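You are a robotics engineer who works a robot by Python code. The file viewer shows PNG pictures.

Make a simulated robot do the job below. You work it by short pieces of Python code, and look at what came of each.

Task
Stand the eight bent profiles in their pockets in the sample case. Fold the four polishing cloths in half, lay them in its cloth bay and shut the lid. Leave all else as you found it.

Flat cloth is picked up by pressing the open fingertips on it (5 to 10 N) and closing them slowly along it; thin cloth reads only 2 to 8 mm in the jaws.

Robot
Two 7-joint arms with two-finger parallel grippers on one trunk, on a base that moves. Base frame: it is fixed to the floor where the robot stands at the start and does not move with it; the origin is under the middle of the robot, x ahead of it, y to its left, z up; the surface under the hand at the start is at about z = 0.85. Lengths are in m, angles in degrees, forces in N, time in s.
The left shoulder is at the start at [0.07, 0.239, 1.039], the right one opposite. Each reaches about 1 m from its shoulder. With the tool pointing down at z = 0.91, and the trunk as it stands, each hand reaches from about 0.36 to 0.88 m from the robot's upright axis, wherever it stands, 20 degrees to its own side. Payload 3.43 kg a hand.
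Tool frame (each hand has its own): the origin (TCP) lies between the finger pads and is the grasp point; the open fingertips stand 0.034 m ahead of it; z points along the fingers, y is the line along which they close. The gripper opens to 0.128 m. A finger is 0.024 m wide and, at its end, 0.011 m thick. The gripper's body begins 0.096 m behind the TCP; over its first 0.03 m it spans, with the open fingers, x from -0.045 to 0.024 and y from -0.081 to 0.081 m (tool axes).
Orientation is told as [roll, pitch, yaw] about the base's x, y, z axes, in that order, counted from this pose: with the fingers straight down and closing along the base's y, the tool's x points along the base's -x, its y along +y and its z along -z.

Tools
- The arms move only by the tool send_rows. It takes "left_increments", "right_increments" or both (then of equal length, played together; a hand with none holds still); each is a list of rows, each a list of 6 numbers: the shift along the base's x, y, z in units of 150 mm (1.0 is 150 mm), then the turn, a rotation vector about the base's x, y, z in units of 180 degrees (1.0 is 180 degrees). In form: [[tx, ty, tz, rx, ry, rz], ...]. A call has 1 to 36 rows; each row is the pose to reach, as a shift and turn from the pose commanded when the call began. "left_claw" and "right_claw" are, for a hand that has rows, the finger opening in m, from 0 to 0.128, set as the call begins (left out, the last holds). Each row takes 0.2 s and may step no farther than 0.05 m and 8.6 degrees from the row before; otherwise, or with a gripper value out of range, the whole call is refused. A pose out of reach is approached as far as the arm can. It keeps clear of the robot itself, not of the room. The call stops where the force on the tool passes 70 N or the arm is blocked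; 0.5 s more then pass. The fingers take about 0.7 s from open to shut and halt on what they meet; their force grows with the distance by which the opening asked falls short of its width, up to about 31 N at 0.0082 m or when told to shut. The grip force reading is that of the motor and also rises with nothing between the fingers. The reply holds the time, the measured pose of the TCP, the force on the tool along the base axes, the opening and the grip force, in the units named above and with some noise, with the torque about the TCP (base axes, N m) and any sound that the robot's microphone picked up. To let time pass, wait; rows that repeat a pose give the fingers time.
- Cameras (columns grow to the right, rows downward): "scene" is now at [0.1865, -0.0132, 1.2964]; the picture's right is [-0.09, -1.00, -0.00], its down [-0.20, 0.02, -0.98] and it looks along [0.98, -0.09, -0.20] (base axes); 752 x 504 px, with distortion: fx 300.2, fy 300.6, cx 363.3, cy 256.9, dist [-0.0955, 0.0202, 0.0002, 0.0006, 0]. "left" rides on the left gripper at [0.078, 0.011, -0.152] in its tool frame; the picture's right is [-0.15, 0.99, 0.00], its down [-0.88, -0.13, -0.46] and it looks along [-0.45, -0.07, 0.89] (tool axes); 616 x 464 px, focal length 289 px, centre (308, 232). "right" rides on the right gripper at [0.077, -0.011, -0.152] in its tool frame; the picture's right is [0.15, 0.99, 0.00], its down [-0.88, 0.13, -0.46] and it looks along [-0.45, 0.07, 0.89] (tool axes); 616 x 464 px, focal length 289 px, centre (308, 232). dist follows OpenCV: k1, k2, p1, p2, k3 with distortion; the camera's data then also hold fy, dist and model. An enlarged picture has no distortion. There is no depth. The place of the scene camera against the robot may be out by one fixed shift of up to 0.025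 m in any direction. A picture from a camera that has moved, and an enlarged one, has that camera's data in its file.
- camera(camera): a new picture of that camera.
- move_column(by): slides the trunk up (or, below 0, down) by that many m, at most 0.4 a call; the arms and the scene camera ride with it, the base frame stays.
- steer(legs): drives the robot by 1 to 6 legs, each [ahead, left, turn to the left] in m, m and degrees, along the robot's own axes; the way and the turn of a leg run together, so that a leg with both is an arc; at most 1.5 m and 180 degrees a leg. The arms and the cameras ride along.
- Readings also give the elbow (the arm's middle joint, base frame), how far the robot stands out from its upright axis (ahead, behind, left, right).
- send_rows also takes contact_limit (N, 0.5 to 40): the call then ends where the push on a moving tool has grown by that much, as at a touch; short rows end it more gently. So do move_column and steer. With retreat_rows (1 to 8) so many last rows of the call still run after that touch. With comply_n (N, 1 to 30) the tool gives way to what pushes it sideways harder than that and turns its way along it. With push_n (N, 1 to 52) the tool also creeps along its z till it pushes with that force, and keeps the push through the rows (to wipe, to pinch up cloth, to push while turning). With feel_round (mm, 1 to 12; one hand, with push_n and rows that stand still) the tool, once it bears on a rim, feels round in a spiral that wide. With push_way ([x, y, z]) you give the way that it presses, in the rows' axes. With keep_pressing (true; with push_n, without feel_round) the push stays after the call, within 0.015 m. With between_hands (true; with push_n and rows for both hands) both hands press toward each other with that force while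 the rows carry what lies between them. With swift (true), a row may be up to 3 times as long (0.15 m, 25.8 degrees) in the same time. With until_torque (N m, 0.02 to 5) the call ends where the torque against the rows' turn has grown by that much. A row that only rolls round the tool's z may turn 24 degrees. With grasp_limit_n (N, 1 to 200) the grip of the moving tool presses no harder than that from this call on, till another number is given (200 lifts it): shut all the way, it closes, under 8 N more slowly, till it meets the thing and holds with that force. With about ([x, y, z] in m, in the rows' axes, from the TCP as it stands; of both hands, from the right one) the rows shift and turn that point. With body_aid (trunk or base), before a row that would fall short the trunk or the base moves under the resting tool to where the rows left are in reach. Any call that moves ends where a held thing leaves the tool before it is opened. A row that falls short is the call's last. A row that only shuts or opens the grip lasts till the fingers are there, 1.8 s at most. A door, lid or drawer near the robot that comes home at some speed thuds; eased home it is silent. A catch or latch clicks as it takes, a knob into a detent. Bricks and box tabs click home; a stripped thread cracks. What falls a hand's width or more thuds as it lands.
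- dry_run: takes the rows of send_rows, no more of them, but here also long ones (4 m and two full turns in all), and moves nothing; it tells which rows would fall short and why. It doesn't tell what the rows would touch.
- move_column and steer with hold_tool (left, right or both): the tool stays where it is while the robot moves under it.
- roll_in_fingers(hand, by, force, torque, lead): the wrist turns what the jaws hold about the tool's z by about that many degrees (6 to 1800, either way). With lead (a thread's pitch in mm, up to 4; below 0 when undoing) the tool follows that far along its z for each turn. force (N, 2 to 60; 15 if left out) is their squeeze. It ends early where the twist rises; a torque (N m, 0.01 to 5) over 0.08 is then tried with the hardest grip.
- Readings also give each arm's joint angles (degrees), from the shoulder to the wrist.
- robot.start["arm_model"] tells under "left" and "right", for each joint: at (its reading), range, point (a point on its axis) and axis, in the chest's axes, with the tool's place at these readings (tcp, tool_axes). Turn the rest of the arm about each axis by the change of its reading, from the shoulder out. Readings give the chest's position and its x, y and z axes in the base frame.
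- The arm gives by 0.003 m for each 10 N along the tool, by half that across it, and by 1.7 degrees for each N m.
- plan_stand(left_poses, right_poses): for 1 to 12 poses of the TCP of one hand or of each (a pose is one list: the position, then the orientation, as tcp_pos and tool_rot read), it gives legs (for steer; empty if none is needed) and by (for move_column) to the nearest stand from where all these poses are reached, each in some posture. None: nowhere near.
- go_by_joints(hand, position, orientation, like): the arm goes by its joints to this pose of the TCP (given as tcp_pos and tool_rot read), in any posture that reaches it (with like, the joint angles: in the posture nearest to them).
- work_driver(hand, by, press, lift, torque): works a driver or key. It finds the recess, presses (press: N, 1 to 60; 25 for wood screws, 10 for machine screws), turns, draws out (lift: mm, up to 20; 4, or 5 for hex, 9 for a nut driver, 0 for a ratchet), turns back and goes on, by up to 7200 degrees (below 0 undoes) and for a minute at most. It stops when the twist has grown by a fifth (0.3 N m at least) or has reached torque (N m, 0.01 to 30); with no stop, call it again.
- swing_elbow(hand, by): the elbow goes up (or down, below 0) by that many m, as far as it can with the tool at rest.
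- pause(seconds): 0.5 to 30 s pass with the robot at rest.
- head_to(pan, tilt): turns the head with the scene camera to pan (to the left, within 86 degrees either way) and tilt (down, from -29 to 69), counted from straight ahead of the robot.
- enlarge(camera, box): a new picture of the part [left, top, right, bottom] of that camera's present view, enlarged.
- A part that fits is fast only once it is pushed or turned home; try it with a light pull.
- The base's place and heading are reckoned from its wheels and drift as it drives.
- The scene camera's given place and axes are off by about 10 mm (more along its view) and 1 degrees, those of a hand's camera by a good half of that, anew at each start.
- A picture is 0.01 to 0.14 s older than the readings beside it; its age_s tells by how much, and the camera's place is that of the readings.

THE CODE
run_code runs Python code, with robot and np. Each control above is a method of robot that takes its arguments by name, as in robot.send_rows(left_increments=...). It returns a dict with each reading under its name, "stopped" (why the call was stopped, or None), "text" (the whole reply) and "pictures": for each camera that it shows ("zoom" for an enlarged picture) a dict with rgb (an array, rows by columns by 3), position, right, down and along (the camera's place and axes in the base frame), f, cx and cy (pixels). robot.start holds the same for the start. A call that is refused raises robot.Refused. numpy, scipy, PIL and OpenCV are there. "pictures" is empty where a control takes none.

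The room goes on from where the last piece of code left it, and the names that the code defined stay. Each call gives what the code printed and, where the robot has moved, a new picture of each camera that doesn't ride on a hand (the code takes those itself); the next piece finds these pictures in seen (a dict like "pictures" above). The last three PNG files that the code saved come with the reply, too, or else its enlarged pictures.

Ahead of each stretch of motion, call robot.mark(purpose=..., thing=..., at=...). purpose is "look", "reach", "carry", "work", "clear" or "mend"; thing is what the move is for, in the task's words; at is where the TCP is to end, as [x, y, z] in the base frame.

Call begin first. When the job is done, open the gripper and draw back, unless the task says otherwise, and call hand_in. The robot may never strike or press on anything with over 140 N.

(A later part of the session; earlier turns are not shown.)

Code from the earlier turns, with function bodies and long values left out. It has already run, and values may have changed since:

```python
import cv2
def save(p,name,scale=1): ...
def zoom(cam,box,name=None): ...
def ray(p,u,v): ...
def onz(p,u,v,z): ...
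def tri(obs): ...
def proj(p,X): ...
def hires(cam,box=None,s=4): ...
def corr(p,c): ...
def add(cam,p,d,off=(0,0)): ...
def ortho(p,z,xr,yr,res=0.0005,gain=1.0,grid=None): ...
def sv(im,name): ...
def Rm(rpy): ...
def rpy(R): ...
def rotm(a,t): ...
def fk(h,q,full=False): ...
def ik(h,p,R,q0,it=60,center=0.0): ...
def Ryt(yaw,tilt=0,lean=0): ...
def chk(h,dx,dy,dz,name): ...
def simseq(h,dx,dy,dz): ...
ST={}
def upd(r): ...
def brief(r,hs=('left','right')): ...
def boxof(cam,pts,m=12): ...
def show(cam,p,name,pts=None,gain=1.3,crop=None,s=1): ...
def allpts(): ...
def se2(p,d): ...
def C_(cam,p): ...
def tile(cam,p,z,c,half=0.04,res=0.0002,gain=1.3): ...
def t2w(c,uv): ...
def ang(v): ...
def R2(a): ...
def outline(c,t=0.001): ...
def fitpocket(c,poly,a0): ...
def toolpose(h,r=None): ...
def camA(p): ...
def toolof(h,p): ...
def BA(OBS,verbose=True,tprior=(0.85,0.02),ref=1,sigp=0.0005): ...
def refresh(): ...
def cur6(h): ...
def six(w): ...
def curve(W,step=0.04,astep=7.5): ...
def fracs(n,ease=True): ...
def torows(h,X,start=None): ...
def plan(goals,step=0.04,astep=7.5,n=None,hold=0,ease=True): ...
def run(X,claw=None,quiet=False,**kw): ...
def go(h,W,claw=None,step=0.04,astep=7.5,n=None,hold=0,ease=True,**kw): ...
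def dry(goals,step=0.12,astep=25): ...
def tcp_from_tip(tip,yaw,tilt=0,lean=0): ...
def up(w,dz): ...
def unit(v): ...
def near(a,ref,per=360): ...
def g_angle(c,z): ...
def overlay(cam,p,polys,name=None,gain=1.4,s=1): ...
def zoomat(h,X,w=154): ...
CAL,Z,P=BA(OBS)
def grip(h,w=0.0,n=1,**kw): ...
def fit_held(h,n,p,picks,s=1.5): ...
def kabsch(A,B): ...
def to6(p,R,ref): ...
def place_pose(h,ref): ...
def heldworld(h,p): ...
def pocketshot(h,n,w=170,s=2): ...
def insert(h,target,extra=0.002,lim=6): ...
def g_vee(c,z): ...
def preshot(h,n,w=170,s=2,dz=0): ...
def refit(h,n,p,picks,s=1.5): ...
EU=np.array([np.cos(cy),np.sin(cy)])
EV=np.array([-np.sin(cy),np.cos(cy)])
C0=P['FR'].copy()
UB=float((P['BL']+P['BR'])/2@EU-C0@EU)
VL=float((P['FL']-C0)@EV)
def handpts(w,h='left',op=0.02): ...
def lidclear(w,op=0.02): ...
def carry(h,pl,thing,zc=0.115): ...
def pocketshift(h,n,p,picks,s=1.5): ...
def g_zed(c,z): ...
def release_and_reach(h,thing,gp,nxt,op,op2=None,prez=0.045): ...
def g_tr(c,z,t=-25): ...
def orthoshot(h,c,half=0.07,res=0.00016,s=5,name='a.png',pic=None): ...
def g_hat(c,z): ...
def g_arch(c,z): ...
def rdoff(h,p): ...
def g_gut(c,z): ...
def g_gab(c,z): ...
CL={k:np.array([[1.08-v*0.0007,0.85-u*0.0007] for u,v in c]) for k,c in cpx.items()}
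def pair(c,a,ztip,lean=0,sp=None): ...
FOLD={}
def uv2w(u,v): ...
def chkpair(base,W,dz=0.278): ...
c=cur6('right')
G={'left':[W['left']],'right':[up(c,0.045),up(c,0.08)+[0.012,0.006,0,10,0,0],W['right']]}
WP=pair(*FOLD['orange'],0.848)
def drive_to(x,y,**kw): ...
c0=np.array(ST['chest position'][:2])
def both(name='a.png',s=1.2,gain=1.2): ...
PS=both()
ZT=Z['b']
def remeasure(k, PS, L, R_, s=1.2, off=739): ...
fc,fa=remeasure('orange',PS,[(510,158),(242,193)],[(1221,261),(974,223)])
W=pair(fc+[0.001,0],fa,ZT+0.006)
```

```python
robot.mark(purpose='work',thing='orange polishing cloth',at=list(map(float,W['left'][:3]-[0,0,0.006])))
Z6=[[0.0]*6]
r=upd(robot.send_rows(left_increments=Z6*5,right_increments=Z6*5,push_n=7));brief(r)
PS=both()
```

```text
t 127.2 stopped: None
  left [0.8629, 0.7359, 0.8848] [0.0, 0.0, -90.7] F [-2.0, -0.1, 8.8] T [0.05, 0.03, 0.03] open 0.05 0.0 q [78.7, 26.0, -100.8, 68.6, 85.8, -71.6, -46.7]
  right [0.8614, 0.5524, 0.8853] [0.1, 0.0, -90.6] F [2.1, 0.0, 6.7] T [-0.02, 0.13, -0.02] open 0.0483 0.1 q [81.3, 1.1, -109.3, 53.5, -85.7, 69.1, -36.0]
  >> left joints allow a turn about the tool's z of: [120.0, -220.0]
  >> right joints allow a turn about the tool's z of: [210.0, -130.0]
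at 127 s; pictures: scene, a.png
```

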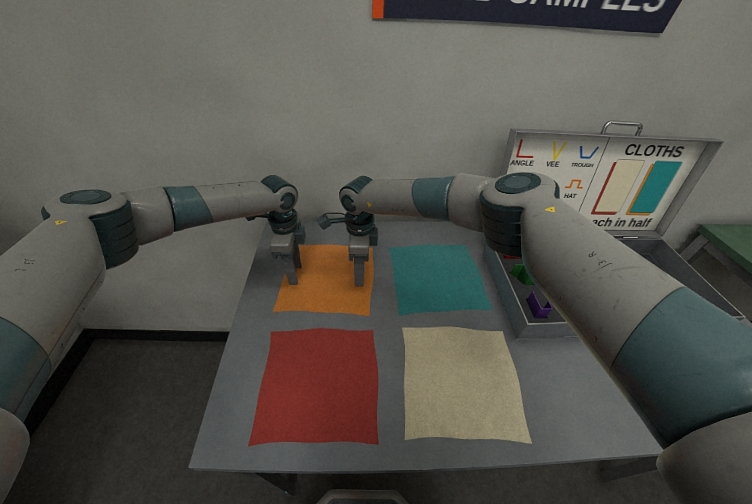

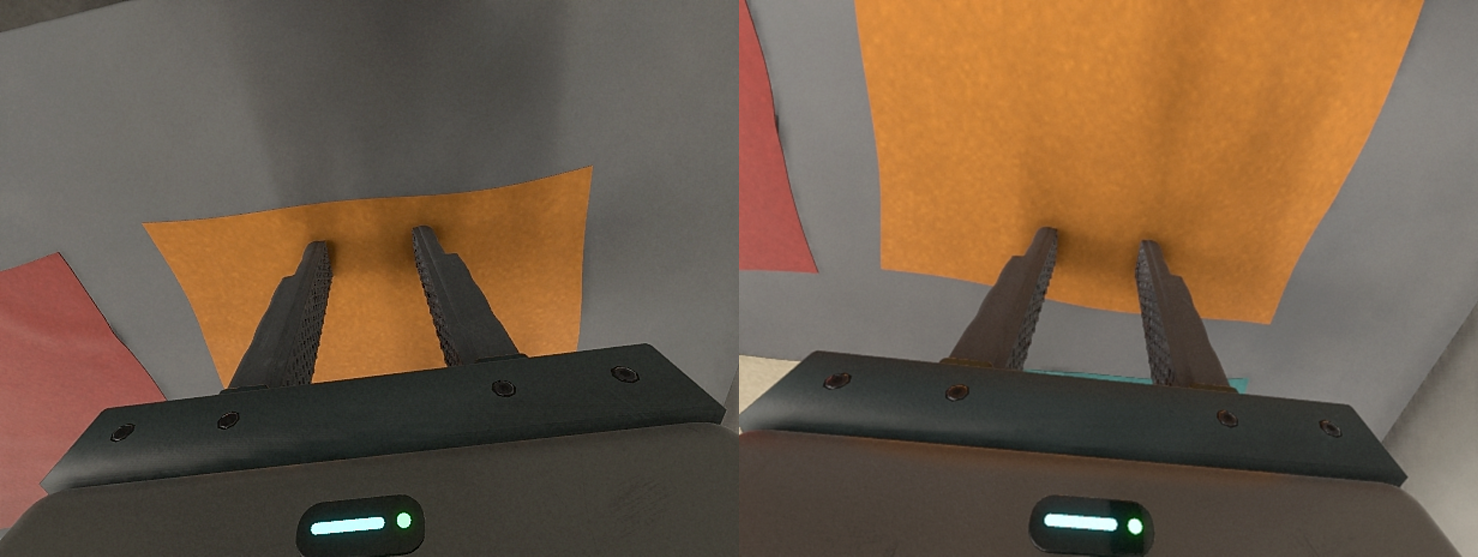

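```python
r=upd(robot.send_rows(left_increments=Z6*7,right_increments=Z6*7,left_claw=0.0,right_claw=0.0,push_n=7,grasp_limit_n=7.5));brief(r)
PS=both()
```

```text
t 132.8 stopped: None
  left [0.8632, 0.7358, 0.8849] [0.1, 0.2, -90.7] F [-0.8, -0.9, 7.1] T [0.01, 0.05, 0.0] open 0.0025 11.6 q [78.5, 25.9, -100.5, 68.5, 85.4, -71.7, -46.6]
  right [0.8611, 0.5527, 0.8853] [0.1, -0.1, -90.7] F [-1.0, -0.4, 8.4] T [0.0, 0.12, 0.04] open 0.0025 7.7 q [81.3, 1.0, -109.2, 53.3, -85.7, 69.2, -36.0]
  >> left joints allow a turn about the tool's z of: [120.0, -220.0]
  >> right joints allow a turn about the tool's z of: [210.0, -130.0]
at 133 s; pictures: scene, a.png
```

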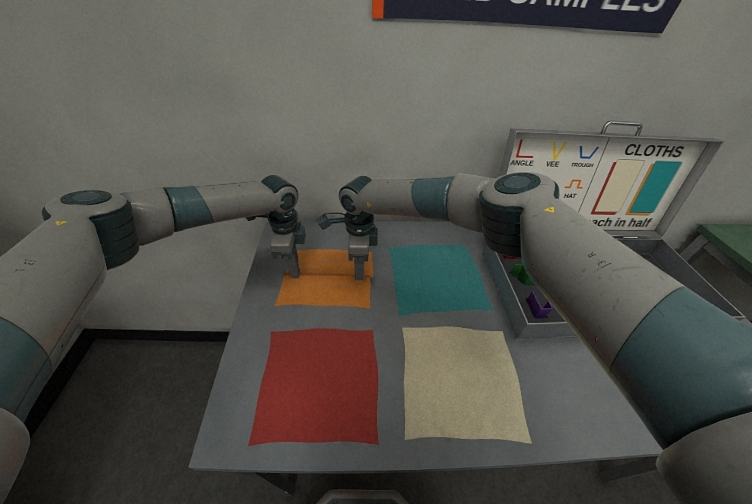

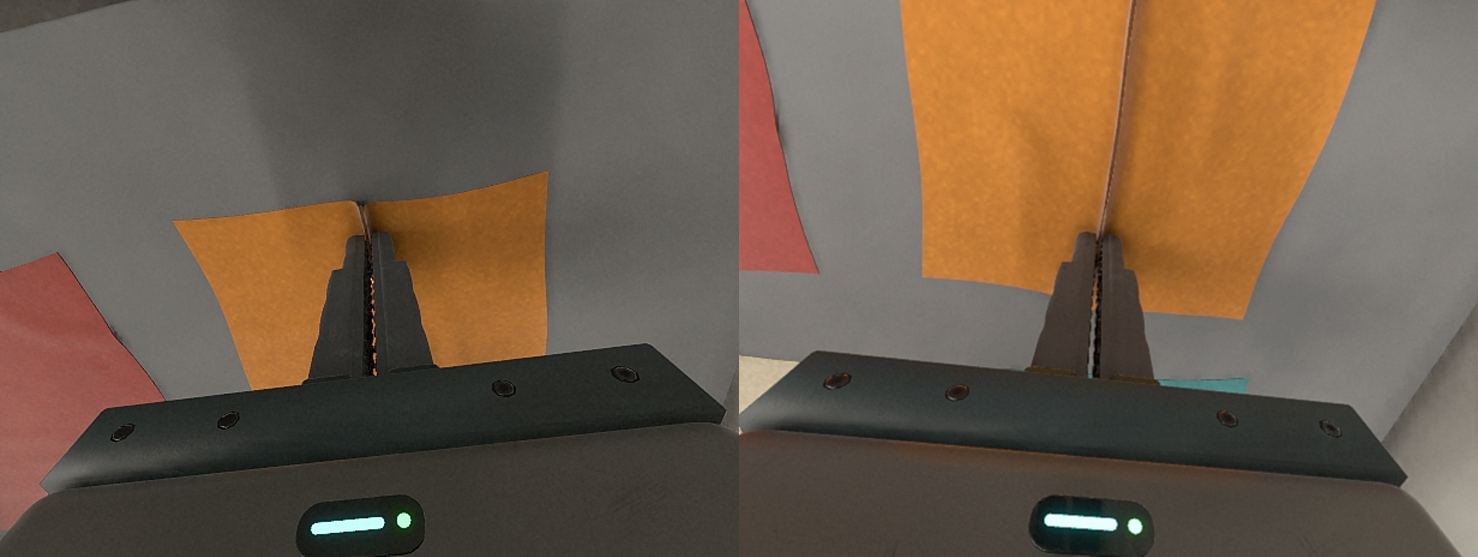

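```python
def pairpath(Ws): return {h:[w[h] for w in Ws] for h in('left','right')}
def curpair():
    l,r_=cur6('left'),cur6('right');tl=l[:3]+0.034*Ryt(*l[3:])[:,2];tr=r_[:3]+0.034*Ryt(*r_[3:])[:,2]
    return (tl+tr)[:2]/2,ang((tl-tr)[:2])-90,(tl+tr)[2]/2,np.linalg.norm(tl-tr)/2
c,a,z,sp=curpair();print(c,a,z,sp)
Wl=pair(c+[-0.01,0],a+2,1.08,0,sp)
robot.mark(purpose='work',thing='orange polishing cloth',at=list(map(float,Wl['left'][:3])))
run(plan(pairpath([pair(c,a,z+0.12,0,sp),Wl]),step=0.022))
PS=both()
zoom('scene',[220,130,440,330],'b.png');
```

```text
[0.8622 0.6443] -0.6571463140620182 0.8511001812470427 0.09164525066120119
t 135.8 stopped: None
  left [0.85, 0.7361, 1.1107] [0.0, 0.0, -88.6] F [-0.2, -0.8, -0.5] T [-0.05, -0.06, -0.02] open 0.0025 11.4 q [96.0, 31.2, -94.8, 80.8, 95.0, -89.0, -39.4]
  right [0.8547, 0.5526, 1.11] [-0.1, 0.1, -88.7] F [-0.1, 0.8, -0.2] T [0.05, 0.0, 0.0] open 0.0025 7.5 q [99.3, 6.0, -102.0, 65.7, -77.1, 83.7, -33.0]
  >> left joints allow a turn about the tool's z of: [130.0, -210.0]
  >> right joints allow a turn about the tool's z of: [210.0, -130.0]
at 136 s; pictures: scene, a.png, b.png
```

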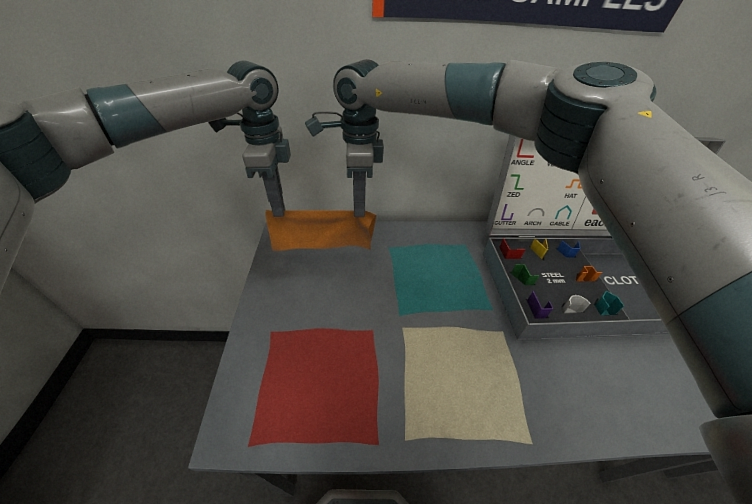

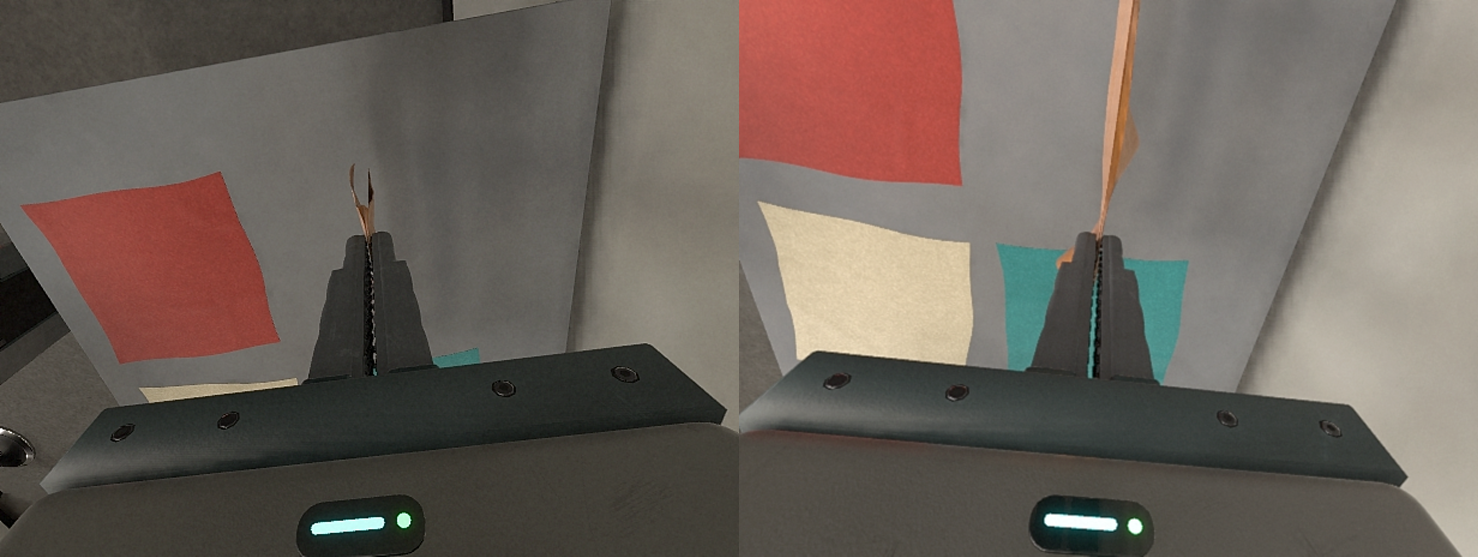

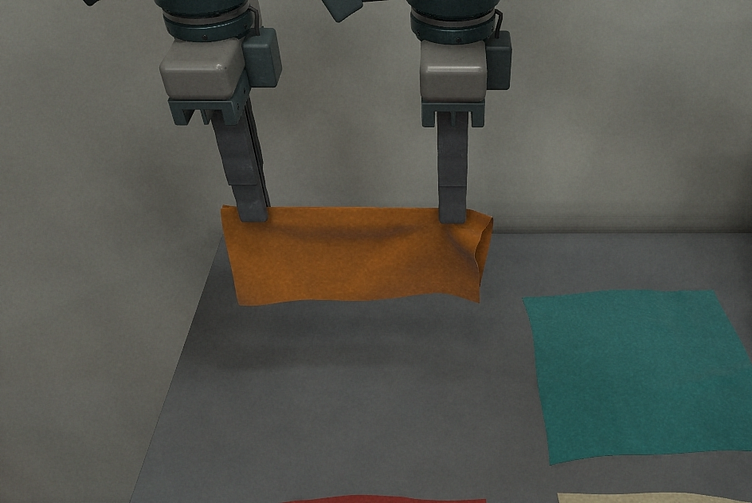

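```python
p=zoom('scene',[220,130,440,330]);q=C_('scene',p)
for u,v in[(240,306),(360,299),(478,301),(350,208),(223,207),(493,219),(255,221),(452,223)]:
    o,d=ray(q,u,v);print((o+d*(0.852-o[0])/d[0]).round(4))
robot.mark(purpose='carry',thing='orange polishing cloth',at=[0.85,-0.155,0.9])
drive_to(0.15,-0.17)
PS=both()
```

```text
[0.852  0.7778 0.9555]
[0.852  0.6509 0.968 ]
[0.852  0.5289 0.9675]
[0.852  0.6495 1.0837]
[0.852  0.7669 1.0829]
[0.852  0.5173 1.0733]
[0.852  0.7404 1.0672]
[0.852  0.5555 1.068 ]
t 140.4 stopped: None
  left [0.8424, 0.0239, 1.1105] [0.0, 0.0, -89.4] F [-0.1, -1.3, 0.2] T [0.0, -0.03, -0.01] open 0.0025 11.5 q [95.9, 31.2, -94.8, 80.8, 95.0, -89.0, -39.5]
  right [0.8443, -0.1598, 1.1105] [-0.1, 0.1, -89.6] F [-0.2, 0.9, -0.2] T [0.06, -0.03, 0.0] open 0.0025 7.3 q [99.3, 6.0, -102.0, 65.7, -77.1, 83.7, -33.0]
[0.1367, -0.1716, -0.5] [0.1448, -0.1683, 1.3154] [[0.9999, -0.0098, -0.0052], [0.0098, 1.0, -0.0017], [0.0053, 0.0016, 1.0]]
at 140 s; pictures: scene, a.png
```

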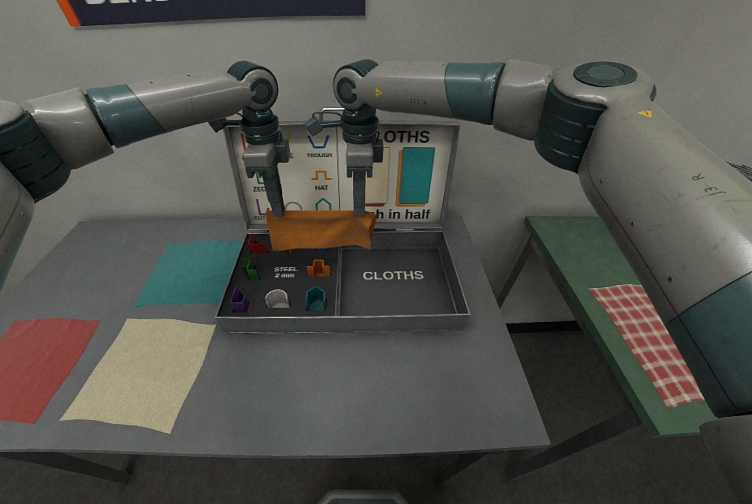

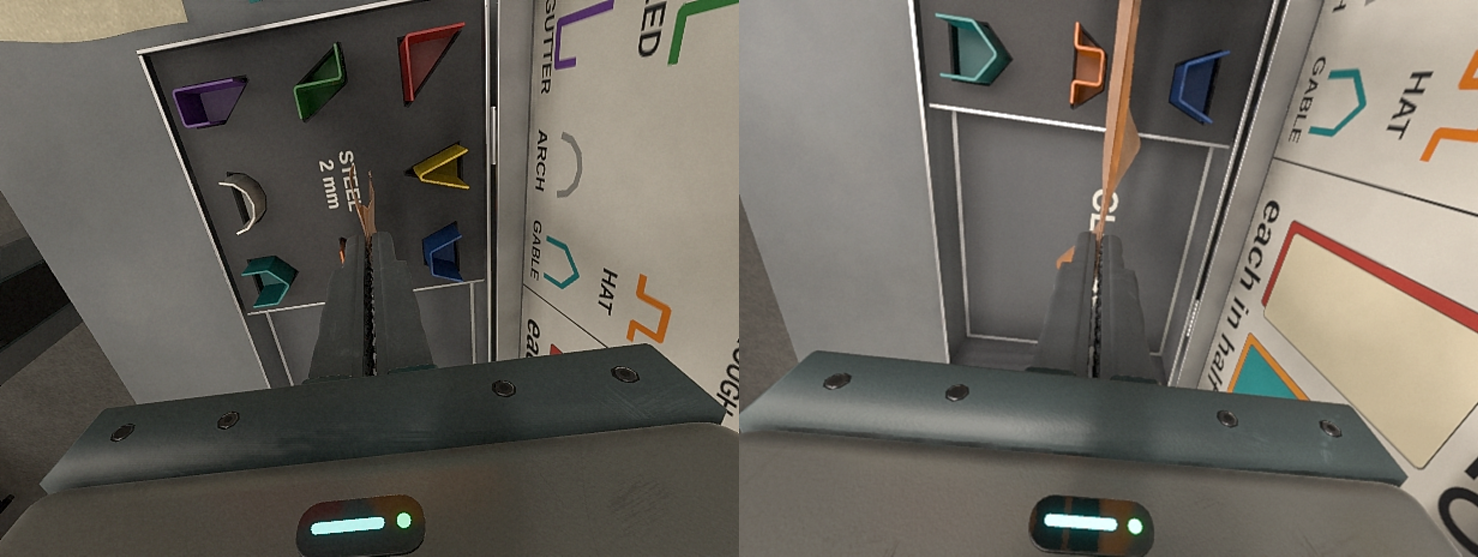

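```python
C0_0,EU_0,EV_0=C0.copy(),EU.copy(),EV.copy()
FEAT={'FL':(0,VL,Z['r']),'FR':(0,0,Z['r']),'BL':(UB,VL,Z['r']),'BR':(UB,0,Z['r']),'divF':(0.003,0.3078,Z['f']),'divB':(0.291,0.3085,Z['f'])}
def register(obs):
    """obs: (cam,pic,feature,u,v)"""
    global C0,EU,EV,CA
    A=np.array([FEAT[o[2]][:2] for o in obs]);B=np.array([onz(C_(o[0],o[1]),o[3],o[4],FEAT[o[2]][2])[:2] for o in obs])
    a,b=A-A.mean(0),B-B.mean(0);th=np.arctan2((a[:,0]*b[:,1]-a[:,1]*b[:,0]).sum(),(a*b).sum())
    CA=np.degrees(th);R=R2(CA);C0=B.mean(0)-R@A.mean(0);EU,EV=R.T
    print('case origin',C0,'shift',C0-C0_0,'yaw',round(CA,2),'res mm',((A@R.T+C0-B)*1000).round(1).tolist())
s=1.2
register([('left',PS['left'],'FL',137/s,51/s),('right',PS['right'],'divB',(1229-739)/s,147/s),('right',PS['right'],'divF',(930-739)/s,105/s),('left',PS['left'],'divB',484/s,282/s),('left',PS['left'],'divF',248/s,314/s)])
def casewire(h,p,s=1.2):
    im=overlay(h,p,[],s=s);q=C_(h,p)
    for k,(u,v,z) in FEAT.items():
        a=proj(q,np.r_[uv2w(u,v),z])*s
        if np.all(np.abs(a)<3000): cv2.drawMarker(im,(int(a[0]),int(a[1])),(255,0,255),cv2.MARKER_CROSS,9,1)
    return im
p=zoom('scene',[200,200,490,350]);sv(casewire('scene',p,1.3),'a.png')
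c,a,z,sp=curpair();print(c,a,z,sp)
FLOOR=0.853
def bay(u,h,lean=0,v=0.155): return pair(uv2w(u,v),CA,FLOOR+h,lean,sp)
for u,h,l in[(0.262,0.20,28),(0.262,0.125,28),(0.27,0.125,30),(0.16,0.01,30)]:
    W=bay(u,h,l);hp=handpts(W['right'],op=0.003);m=(hp[:,:2]-C0)@EU<0.012
    print(u,h,[lidclear(w,0.003) for w in W.values()],'lowest point over front wall',hp[m,2].min() if m.any() else None,'lowest body',hp[:8,2].min())
```

```text
case origin [ 0.6774 -0.4152] shift [-0.0083 -0.006 ] yaw 1.09 res mm [[1.7, -0.9], [-1.1, 0.4], [-1.9, 0.6], [1.2, 1.3], [0.0, -1.3]]
[ 0.8433 -0.0679] 0.5741351738868161 1.0765000517849088 0.09182514743155033
0.262 0.2 [0.021, 0.021] lowest point over front wall None lowest body 1.1297559904860033
0.262 0.125 [0.021, 0.021] lowest point over front wall None lowest body 1.0547559904860033
0.27 0.125 [0.013, 0.013] lowest point over front wall None lowest body 1.050083302491977
0.16 0.01 [0.123, 0.123] lowest point over front wall 0.9818486742963367 lowest body 0.935083302491977
at 142 s; pictures: a.png
```

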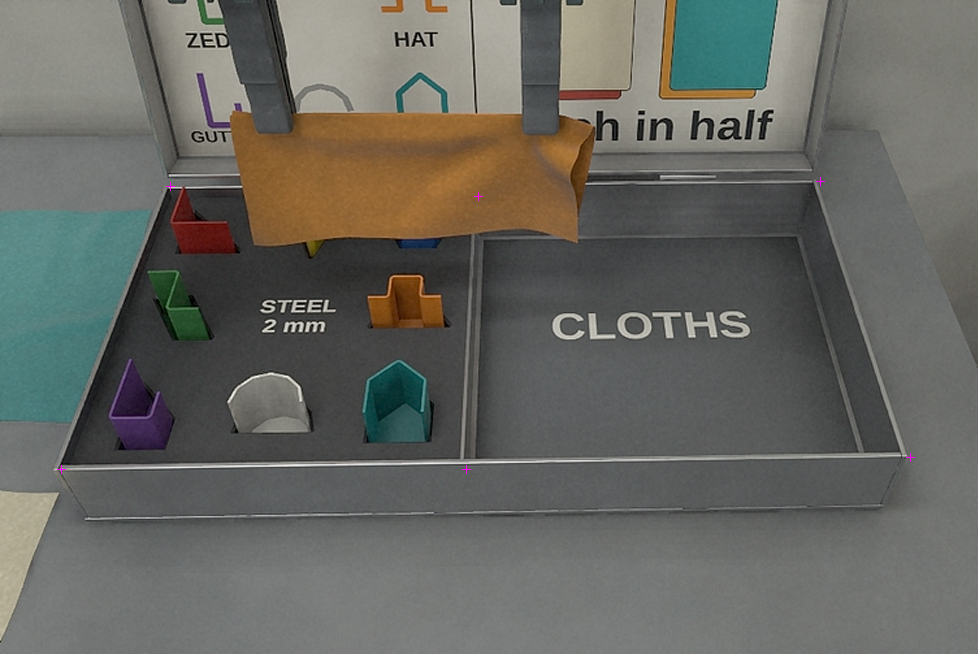

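```python
Ws=[bay(0.215,0.215,16,0.215),bay(0.255,0.18,27,0.158),bay(0.268,0.125,30)]
robot.mark(purpose='carry',thing='orange polishing cloth',at=list(map(float,bay(0.155,0.01,30)['left'][:3])))
dry(pairpath(Ws+[bay(0.155,0.01,30)]),0.06,12)
run(plan(pairpath(Ws),step=0.022,astep=4))
PS=both()
def bayshot(name='b.png'):
    p=robot.camera(camera='scene')['pictures']['scene'];u,v=proj(C_('scene',p),np.r_[uv2w(0.17,0.155),0.9]);return zoom('scene',[u-105,v-75,u+105,v+66],name)
BS=bayshot()
```

```text
8 rows: every row is in reach
t 145.8 stopped: None
  left [0.9229, -0.1651, 1.0082] [30.0, 0.1, -88.9] F [-0.5, -0.1, -0.1] T [-0.03, -0.1, -0.01] open 0.0025 11.7 q [88.2, 11.7, -102.8, 77.2, 60.9, -67.3, -13.2]
  right [0.9263, -0.3479, 1.0071] [30.0, -0.2, -89.0] F [-0.7, -0.5, 1.1] T [0.17, 0.01, 0.08] open 0.0025 7.2 q [93.5, 28.5, -111.6, 85.9, -115.2, 55.7, -21.7]
  >> left joints allow a turn about the tool's z of: [160.0, -240.0]
  >> right joints allow a turn about the tool's z of: [240.0, -160.0]
at 146 s; pictures: scene, a.png, b.png
```

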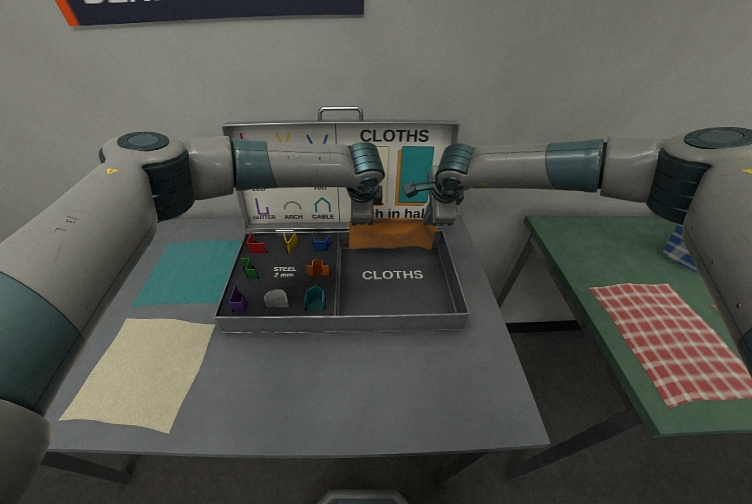

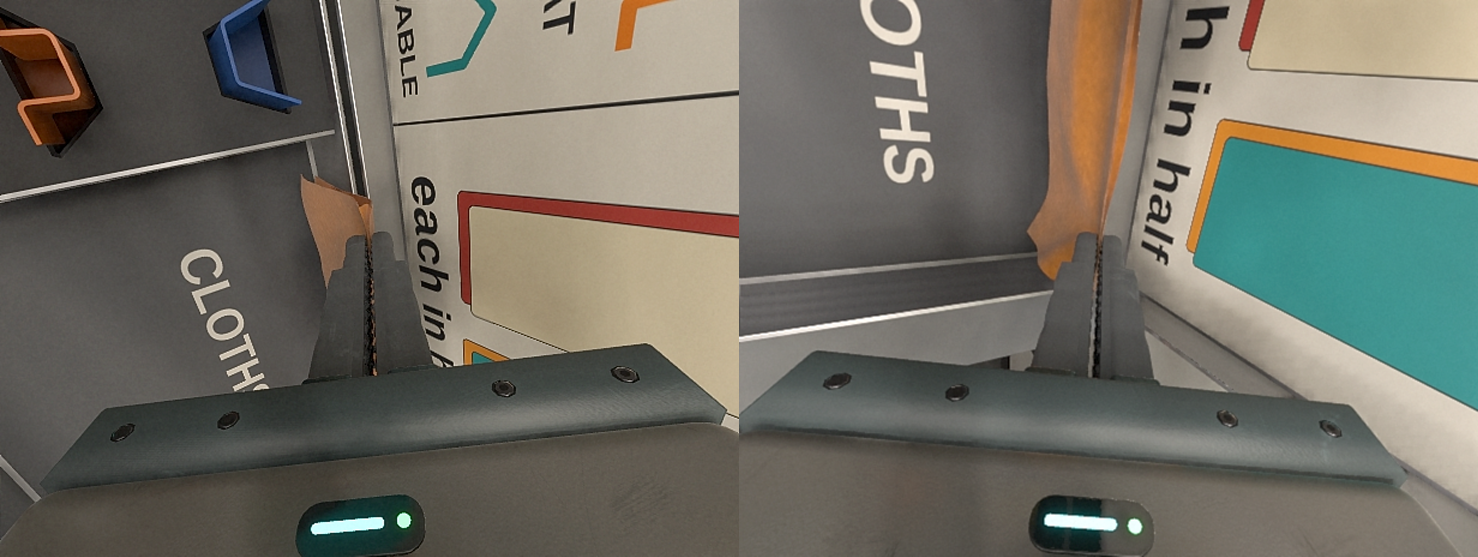

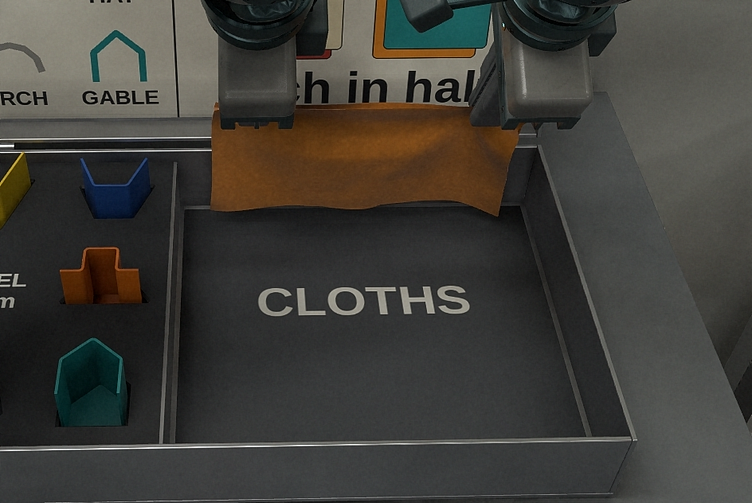

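```python
run(plan(pairpath([bay(0.259,0.108,30),bay(0.234,0.091,30),bay(0.2,0.06,30)]),step=0.014))
PS=both();BS=bayshot()
```

```text
t 148.2 stopped: None
  left [0.8561, -0.165, 0.9421] [30.0, 0.1, -88.9] F [-0.7, -1.2, -0.3] T [-0.12, -0.14, -0.08] open 0.0025 12.0 q [83.2, 14.0, -106.2, 88.7, 51.5, -68.8, -0.8]
  right [0.8593, -0.3492, 0.9431] [29.9, 0.5, -89.0] F [-0.6, 1.5, 0.9] T [0.13, 0.01, 0.06] open 0.0025 6.7 q [87.9, 32.5, -113.0, 97.4, -128.0, 56.7, -9.1]
  >> left joints allow a turn about the tool's z of: [190.0, -240.0]
  >> right joints allow a turn about the tool's z of: [230.0, -180.0]
at 148 s; pictures: scene, a.png, b.png
```

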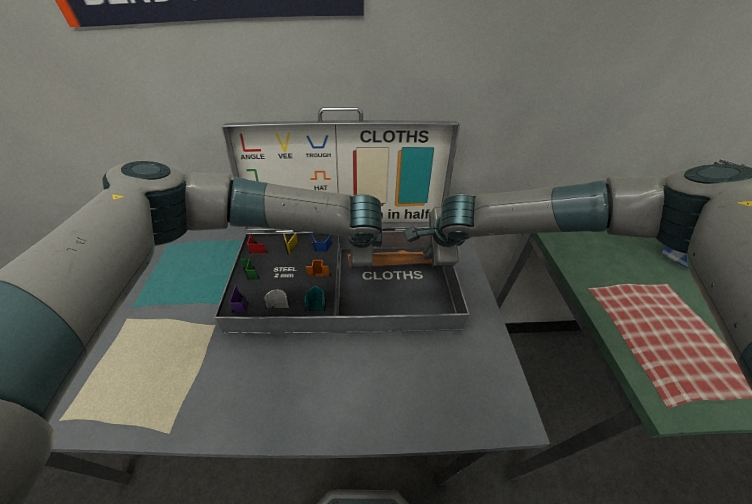

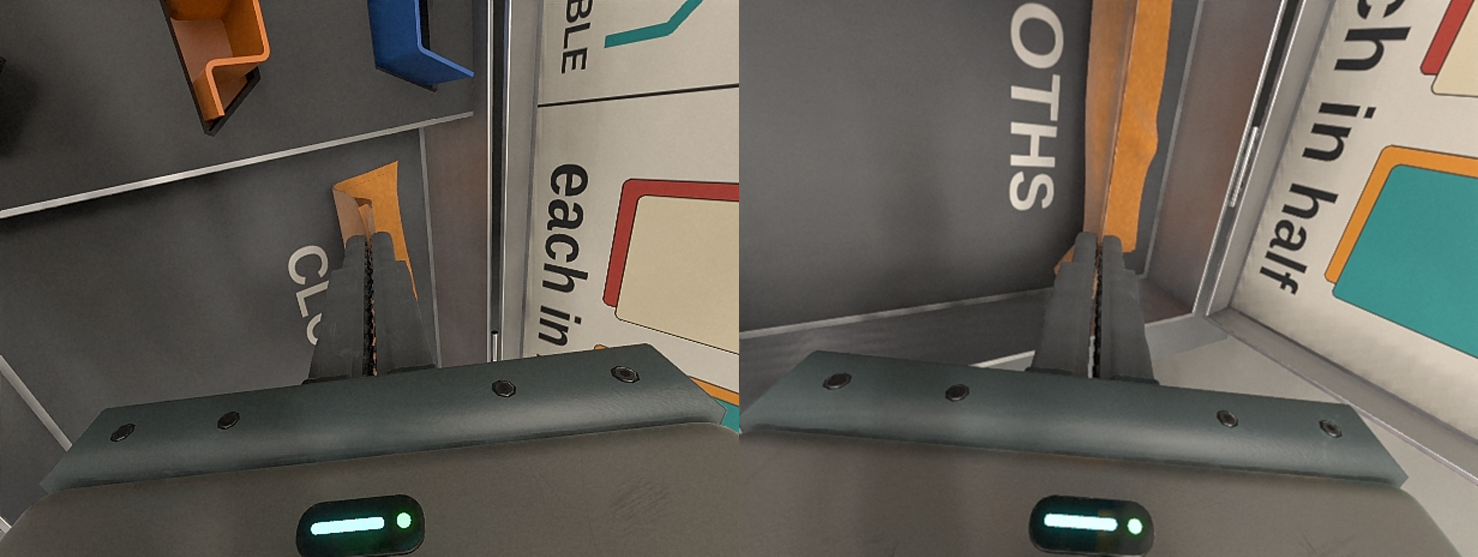

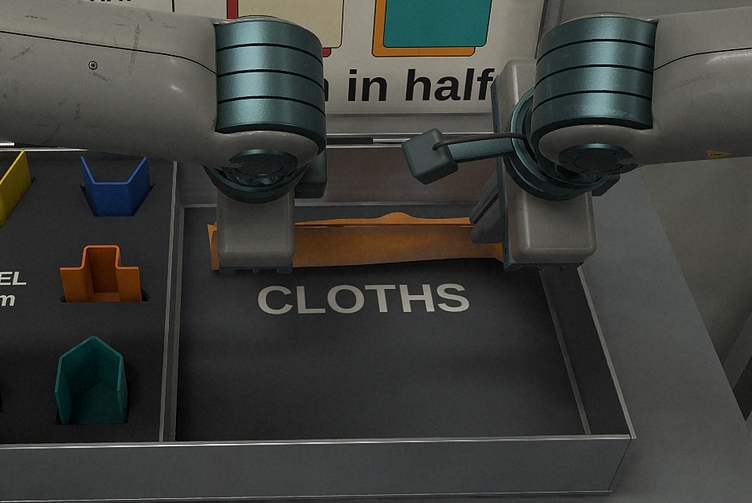

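```python
a_=zoom('left',[240,110,394,226]);b_=zoom('right',[220,130,374,246])
sv(np.hstack([overlay('left',a_,[]),overlay('right',b_,[])]),'a.png')
def w2uv(w): d=np.asarray(w)[:2]-C0;return np.array([d@EU,d@EV]).round(4)
print(w2uv(onz(C_('left',PS['left']),398/1.2,161/1.2,FLOOR+0.002)),w2uv(onz(C_('right',PS['right']),(1168-739)/1.2,50/1.2,FLOOR+0.002)),w2uv(onz(C_('right',PS['right']),(1135-739)/1.2,250/1.2,FLOOR+0.002)))
```

```text
[0.2648 0.2837] [0.2711 0.1796] [0.2748 0.0336]
at 148 s; pictures: a.png
```

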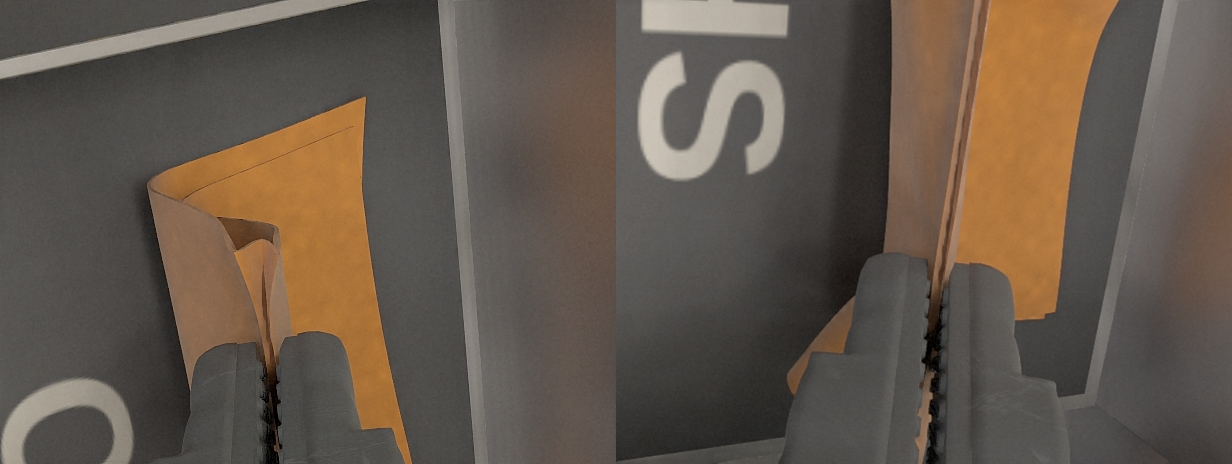

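```python
run(plan(pairpath([bay(0.157,0.015,30)]),step=0.016))
PS1=both('c.png')
robot.mark(purpose='clear',thing='orange polishing cloth',at=list(map(float,bay(0.12,0.06,25)['left'][:3])))
r=upd(robot.send_rows(left_increments=Z6,right_increments=Z6,left_claw=0.016,right_claw=0.016,grasp_limit_n=200))
run(plan(pairpath([bay(0.135,0.028,30),bay(0.12,0.075,22)]),step=0.02,astep=4))
PS=both();BS=bayshot()
```

```text
t 150.3 stopped: None
  left [0.8122, -0.1659, 0.8974] [30.0, 0.1, -88.9] F [-0.2, -0.2, -0.1] T [-0.09, -0.07, -0.06] open 0.0025 11.3 q [78.9, 14.5, -108.0, 93.8, 45.0, -70.6, 5.9]
  right [0.8161, -0.3491, 0.8976] [30.2, -0.2, -88.9] F [-0.9, -0.3, 0.6] T [0.2, -0.1, 0.08] open 0.0025 6.6 q [83.4, 33.5, -114.7, 102.6, -137.0, 58.7, -1.5]
  >> left joints allow a turn about the tool's z of: [200.0, -230.0]
  >> right joints allow a turn about the tool's z of: [230.0, -190.0]
t 152.7 stopped: None
  left [0.78, -0.1674, 0.9603] [22.3, 0.4, -89.0] F [-0.7, 0.0, -1.0] T [-0.01, -0.22, -0.02] open 0.0165 0.0 q [84.9, 16.0, -104.5, 99.6, 58.9, -75.5, 2.7]
  right [0.7835, -0.3495, 0.9601] [21.9, 0.2, -89.0] F [-0.3, 0.3, 0.8] T [0.0, 0.02, -0.02] open 0.0165 0.1 q [91.2, 35.5, -113.7, 108.3, -120.3, 62.8, -7.7]
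  >> left joints allow a turn about the tool's z of: [190.0, -230.0]
  >> right joints allow a turn about the tool's z of: [230.0, -180.0]
at 153 s; pictures: scene, c.png, a.png, b.png
```

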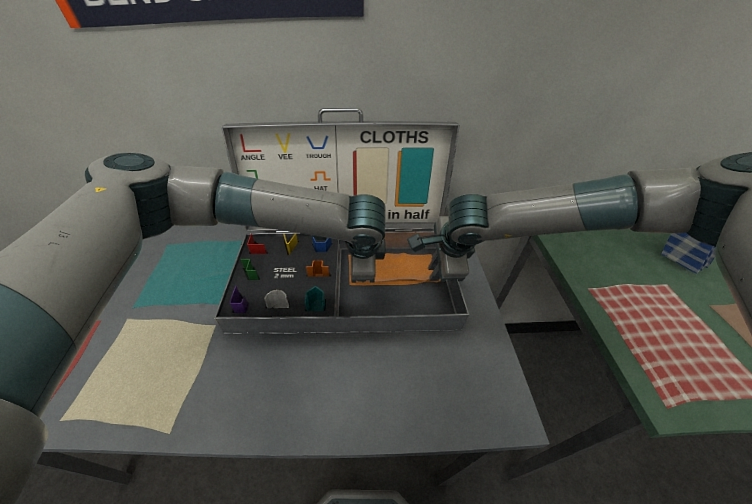

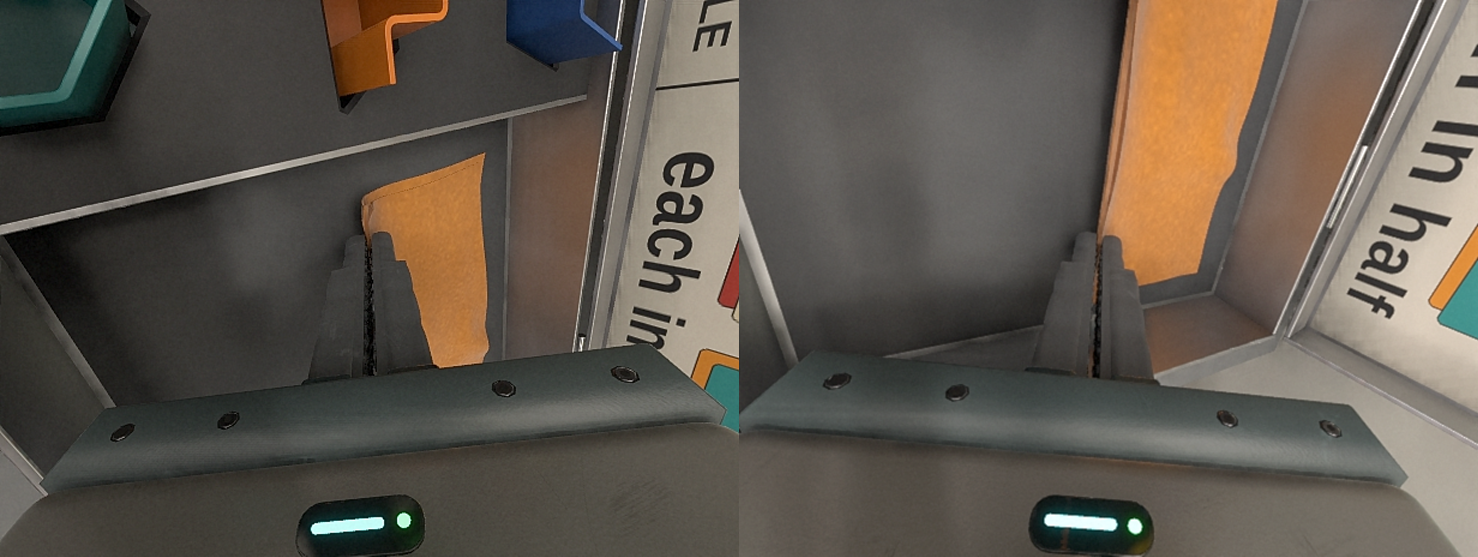

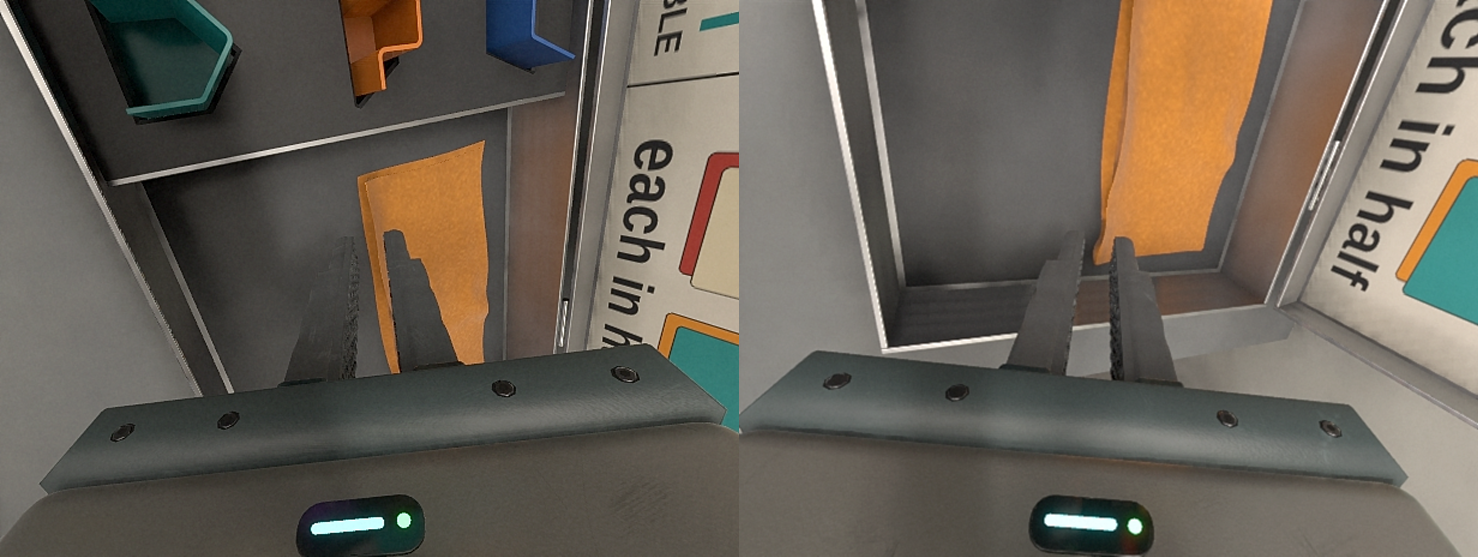

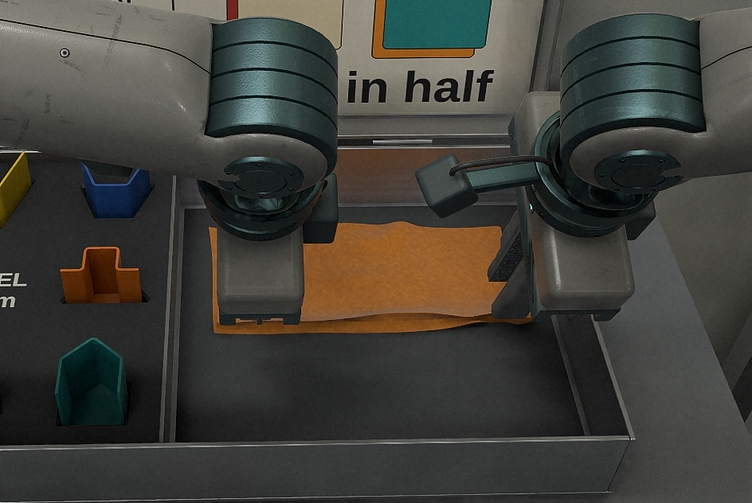

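```python
def bayortho(h,p,z=None,res=0.0005,gain=1.3):
    z=FLOOR+0.003 if z is None else z
    us=np.arange(0.31,-0.02,-res);vs=np.arange(0.33,-0.02,-res);U,V=np.meshgrid(us,vs,indexing='ij')
    X=np.dstack([C0[0]+U*EU[0]+V*EV[0],C0[1]+U*EU[1]+V*EV[1],np.full_like(U,z)])
    uv=proj(C_(h,p),X).astype(np.float32)-0.5;im=cv2.remap(p['rgb'],uv[...,0],uv[...,1],cv2.INTER_CUBIC)
    im=np.ascontiguousarray(np.clip(255*(im/255.)**(1/gain),0,255).astype(np.uint8))
    for u in np.arange(0,0.301,0.05):
        y=int((0.31-u)/res);cv2.putText(im,f'{u:.2f}',(2,y+4),0,0.4,(255,255,0),1)
        for v in np.arange(0,0.301,0.05): cv2.drawMarker(im,(int((0.33-v)/res),y),(255,255,0),cv2.MARKER_CROSS,5,1)
    return im
def baylook(name='a.png',s=2.5):
    ims=[];ps={}
    for h in('left','right'):
        b=boxof(h,[np.r_[uv2w(u,v),FLOOR] for u in(0,0.3) for v in(0,0.32)],5);b[3]=min(b[3],340)
        ps[h]=hires(h,b,s);ims.append(bayortho(h,ps[h]))
    sv(np.hstack(ims),name);return ps
BL_=baylook()
a_=zoom('left',[260,100,414,216]);b_=zoom('right',[250,130,404,246])
sv(np.hstack([overlay('left',a_,[]),overlay('right',b_,[])]),'b.png')
```

```text
at 153 s; pictures: a.png, b.png
```

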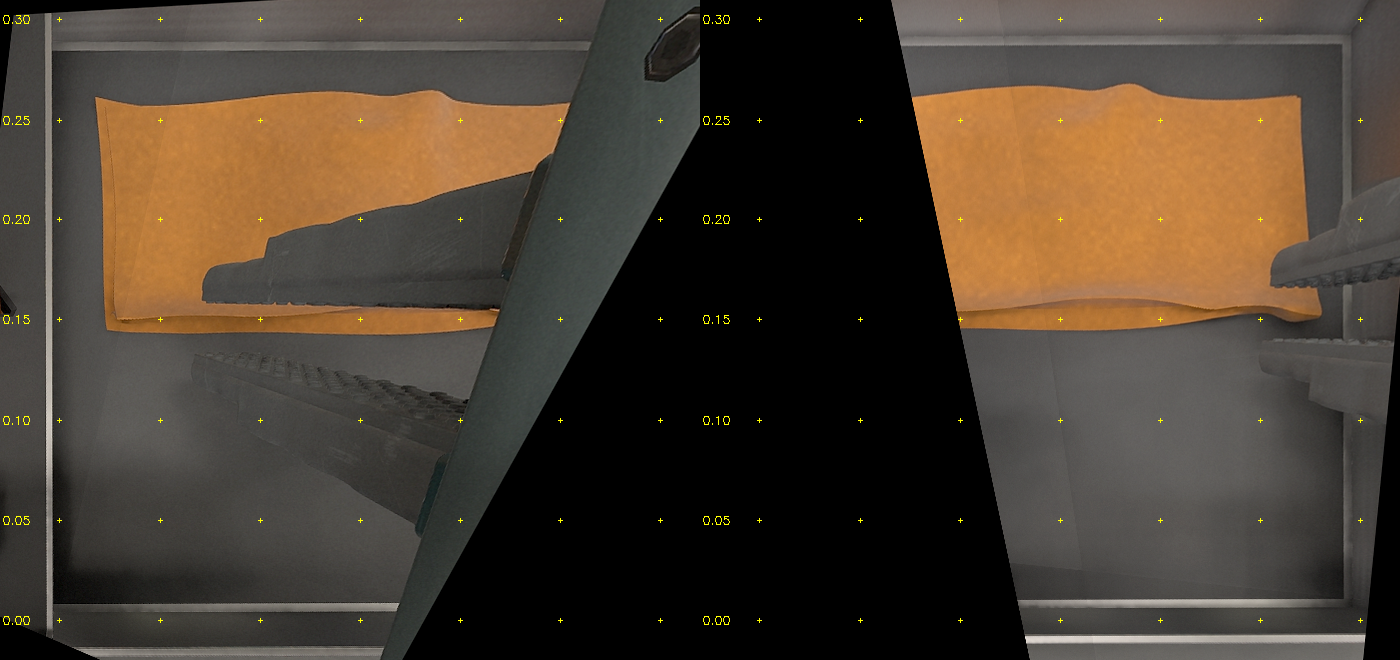

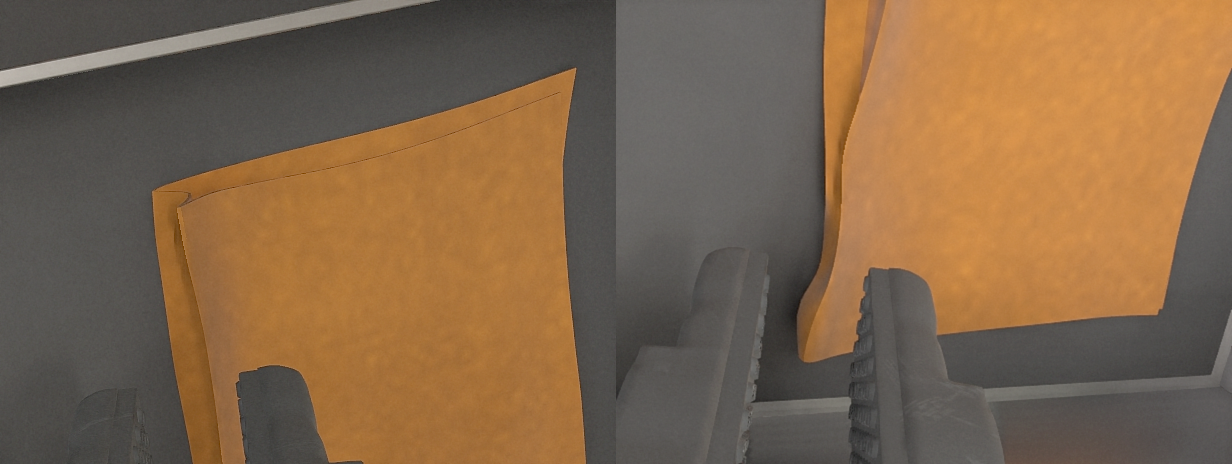

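```python
WP=pair(*FOLD['teal'],0.85)
robot.mark(purpose='reach',thing='teal polishing cloth',at=list(map(float,WP['left'][:3])))
Ws=[bay(0.125,0.125,12,0.185),pair([0.825,-0.06],FOLD['teal'][1]-1,0.995)]
print([lidclear(w) for w in Ws[1].values()])
run(plan(pairpath(Ws),step=0.035,astep=6),{'left':0.037,'right':0.037})
c0=np.array(ST['chest position'][:2])
drive_to(c0[0]+0.008,c0[1]+0.40)
PS=both()
```

```text
[0.061, 0.052]
t 155.9 stopped: None
  left [0.8184, 0.032, 1.0285] [-0.2, -0.1, -85.8] F [-0.3, 0.1, -0.5] T [-0.01, -0.07, 0.0] open 0.0375 0.1 q [89.7, 34.2, -96.8, 86.5, 90.1, -82.8, -32.9]
  right [0.832, -0.1512, 1.0284] [0.1, -0.2, -86.0] F [-0.2, -0.5, 0.2] T [0.09, -0.03, 0.01] open 0.0375 0.0 q [93.3, 5.4, -104.5, 67.8, -81.8, 78.1, -33.3]
  >> left joints allow a turn about the tool's z of: [130.0, -200.0]
  >> right joints allow a turn about the tool's z of: [210.0, -130.0]
t 159.0 stopped: None
  left [0.8292, 0.4318, 1.0279] [-0.2, -0.2, -86.0] F [-0.4, -0.5, 0.0] T [0.11, -0.1, -0.01] open 0.0375 0.1 q [89.6, 34.2, -96.8, 86.5, 90.1, -82.8, -32.9]
  right [0.8419, 0.2482, 1.0283] [0.1, -0.3, -86.2] F [0.0, -0.2, 0.1] T [0.07, 0.01, -0.01] open 0.0375 0.0 q [93.3, 5.3, -104.5, 67.8, -81.8, 78.1, -33.3]
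[0.1487, 0.2284, -1.0] [0.1545, 0.2329, 1.3152] [[0.9999, -0.0137, -0.0051], [0.0137, 0.9999, -0.0018], [0.0051, 0.0018, 1.0]]
at 159 s; pictures: scene, a.png
```

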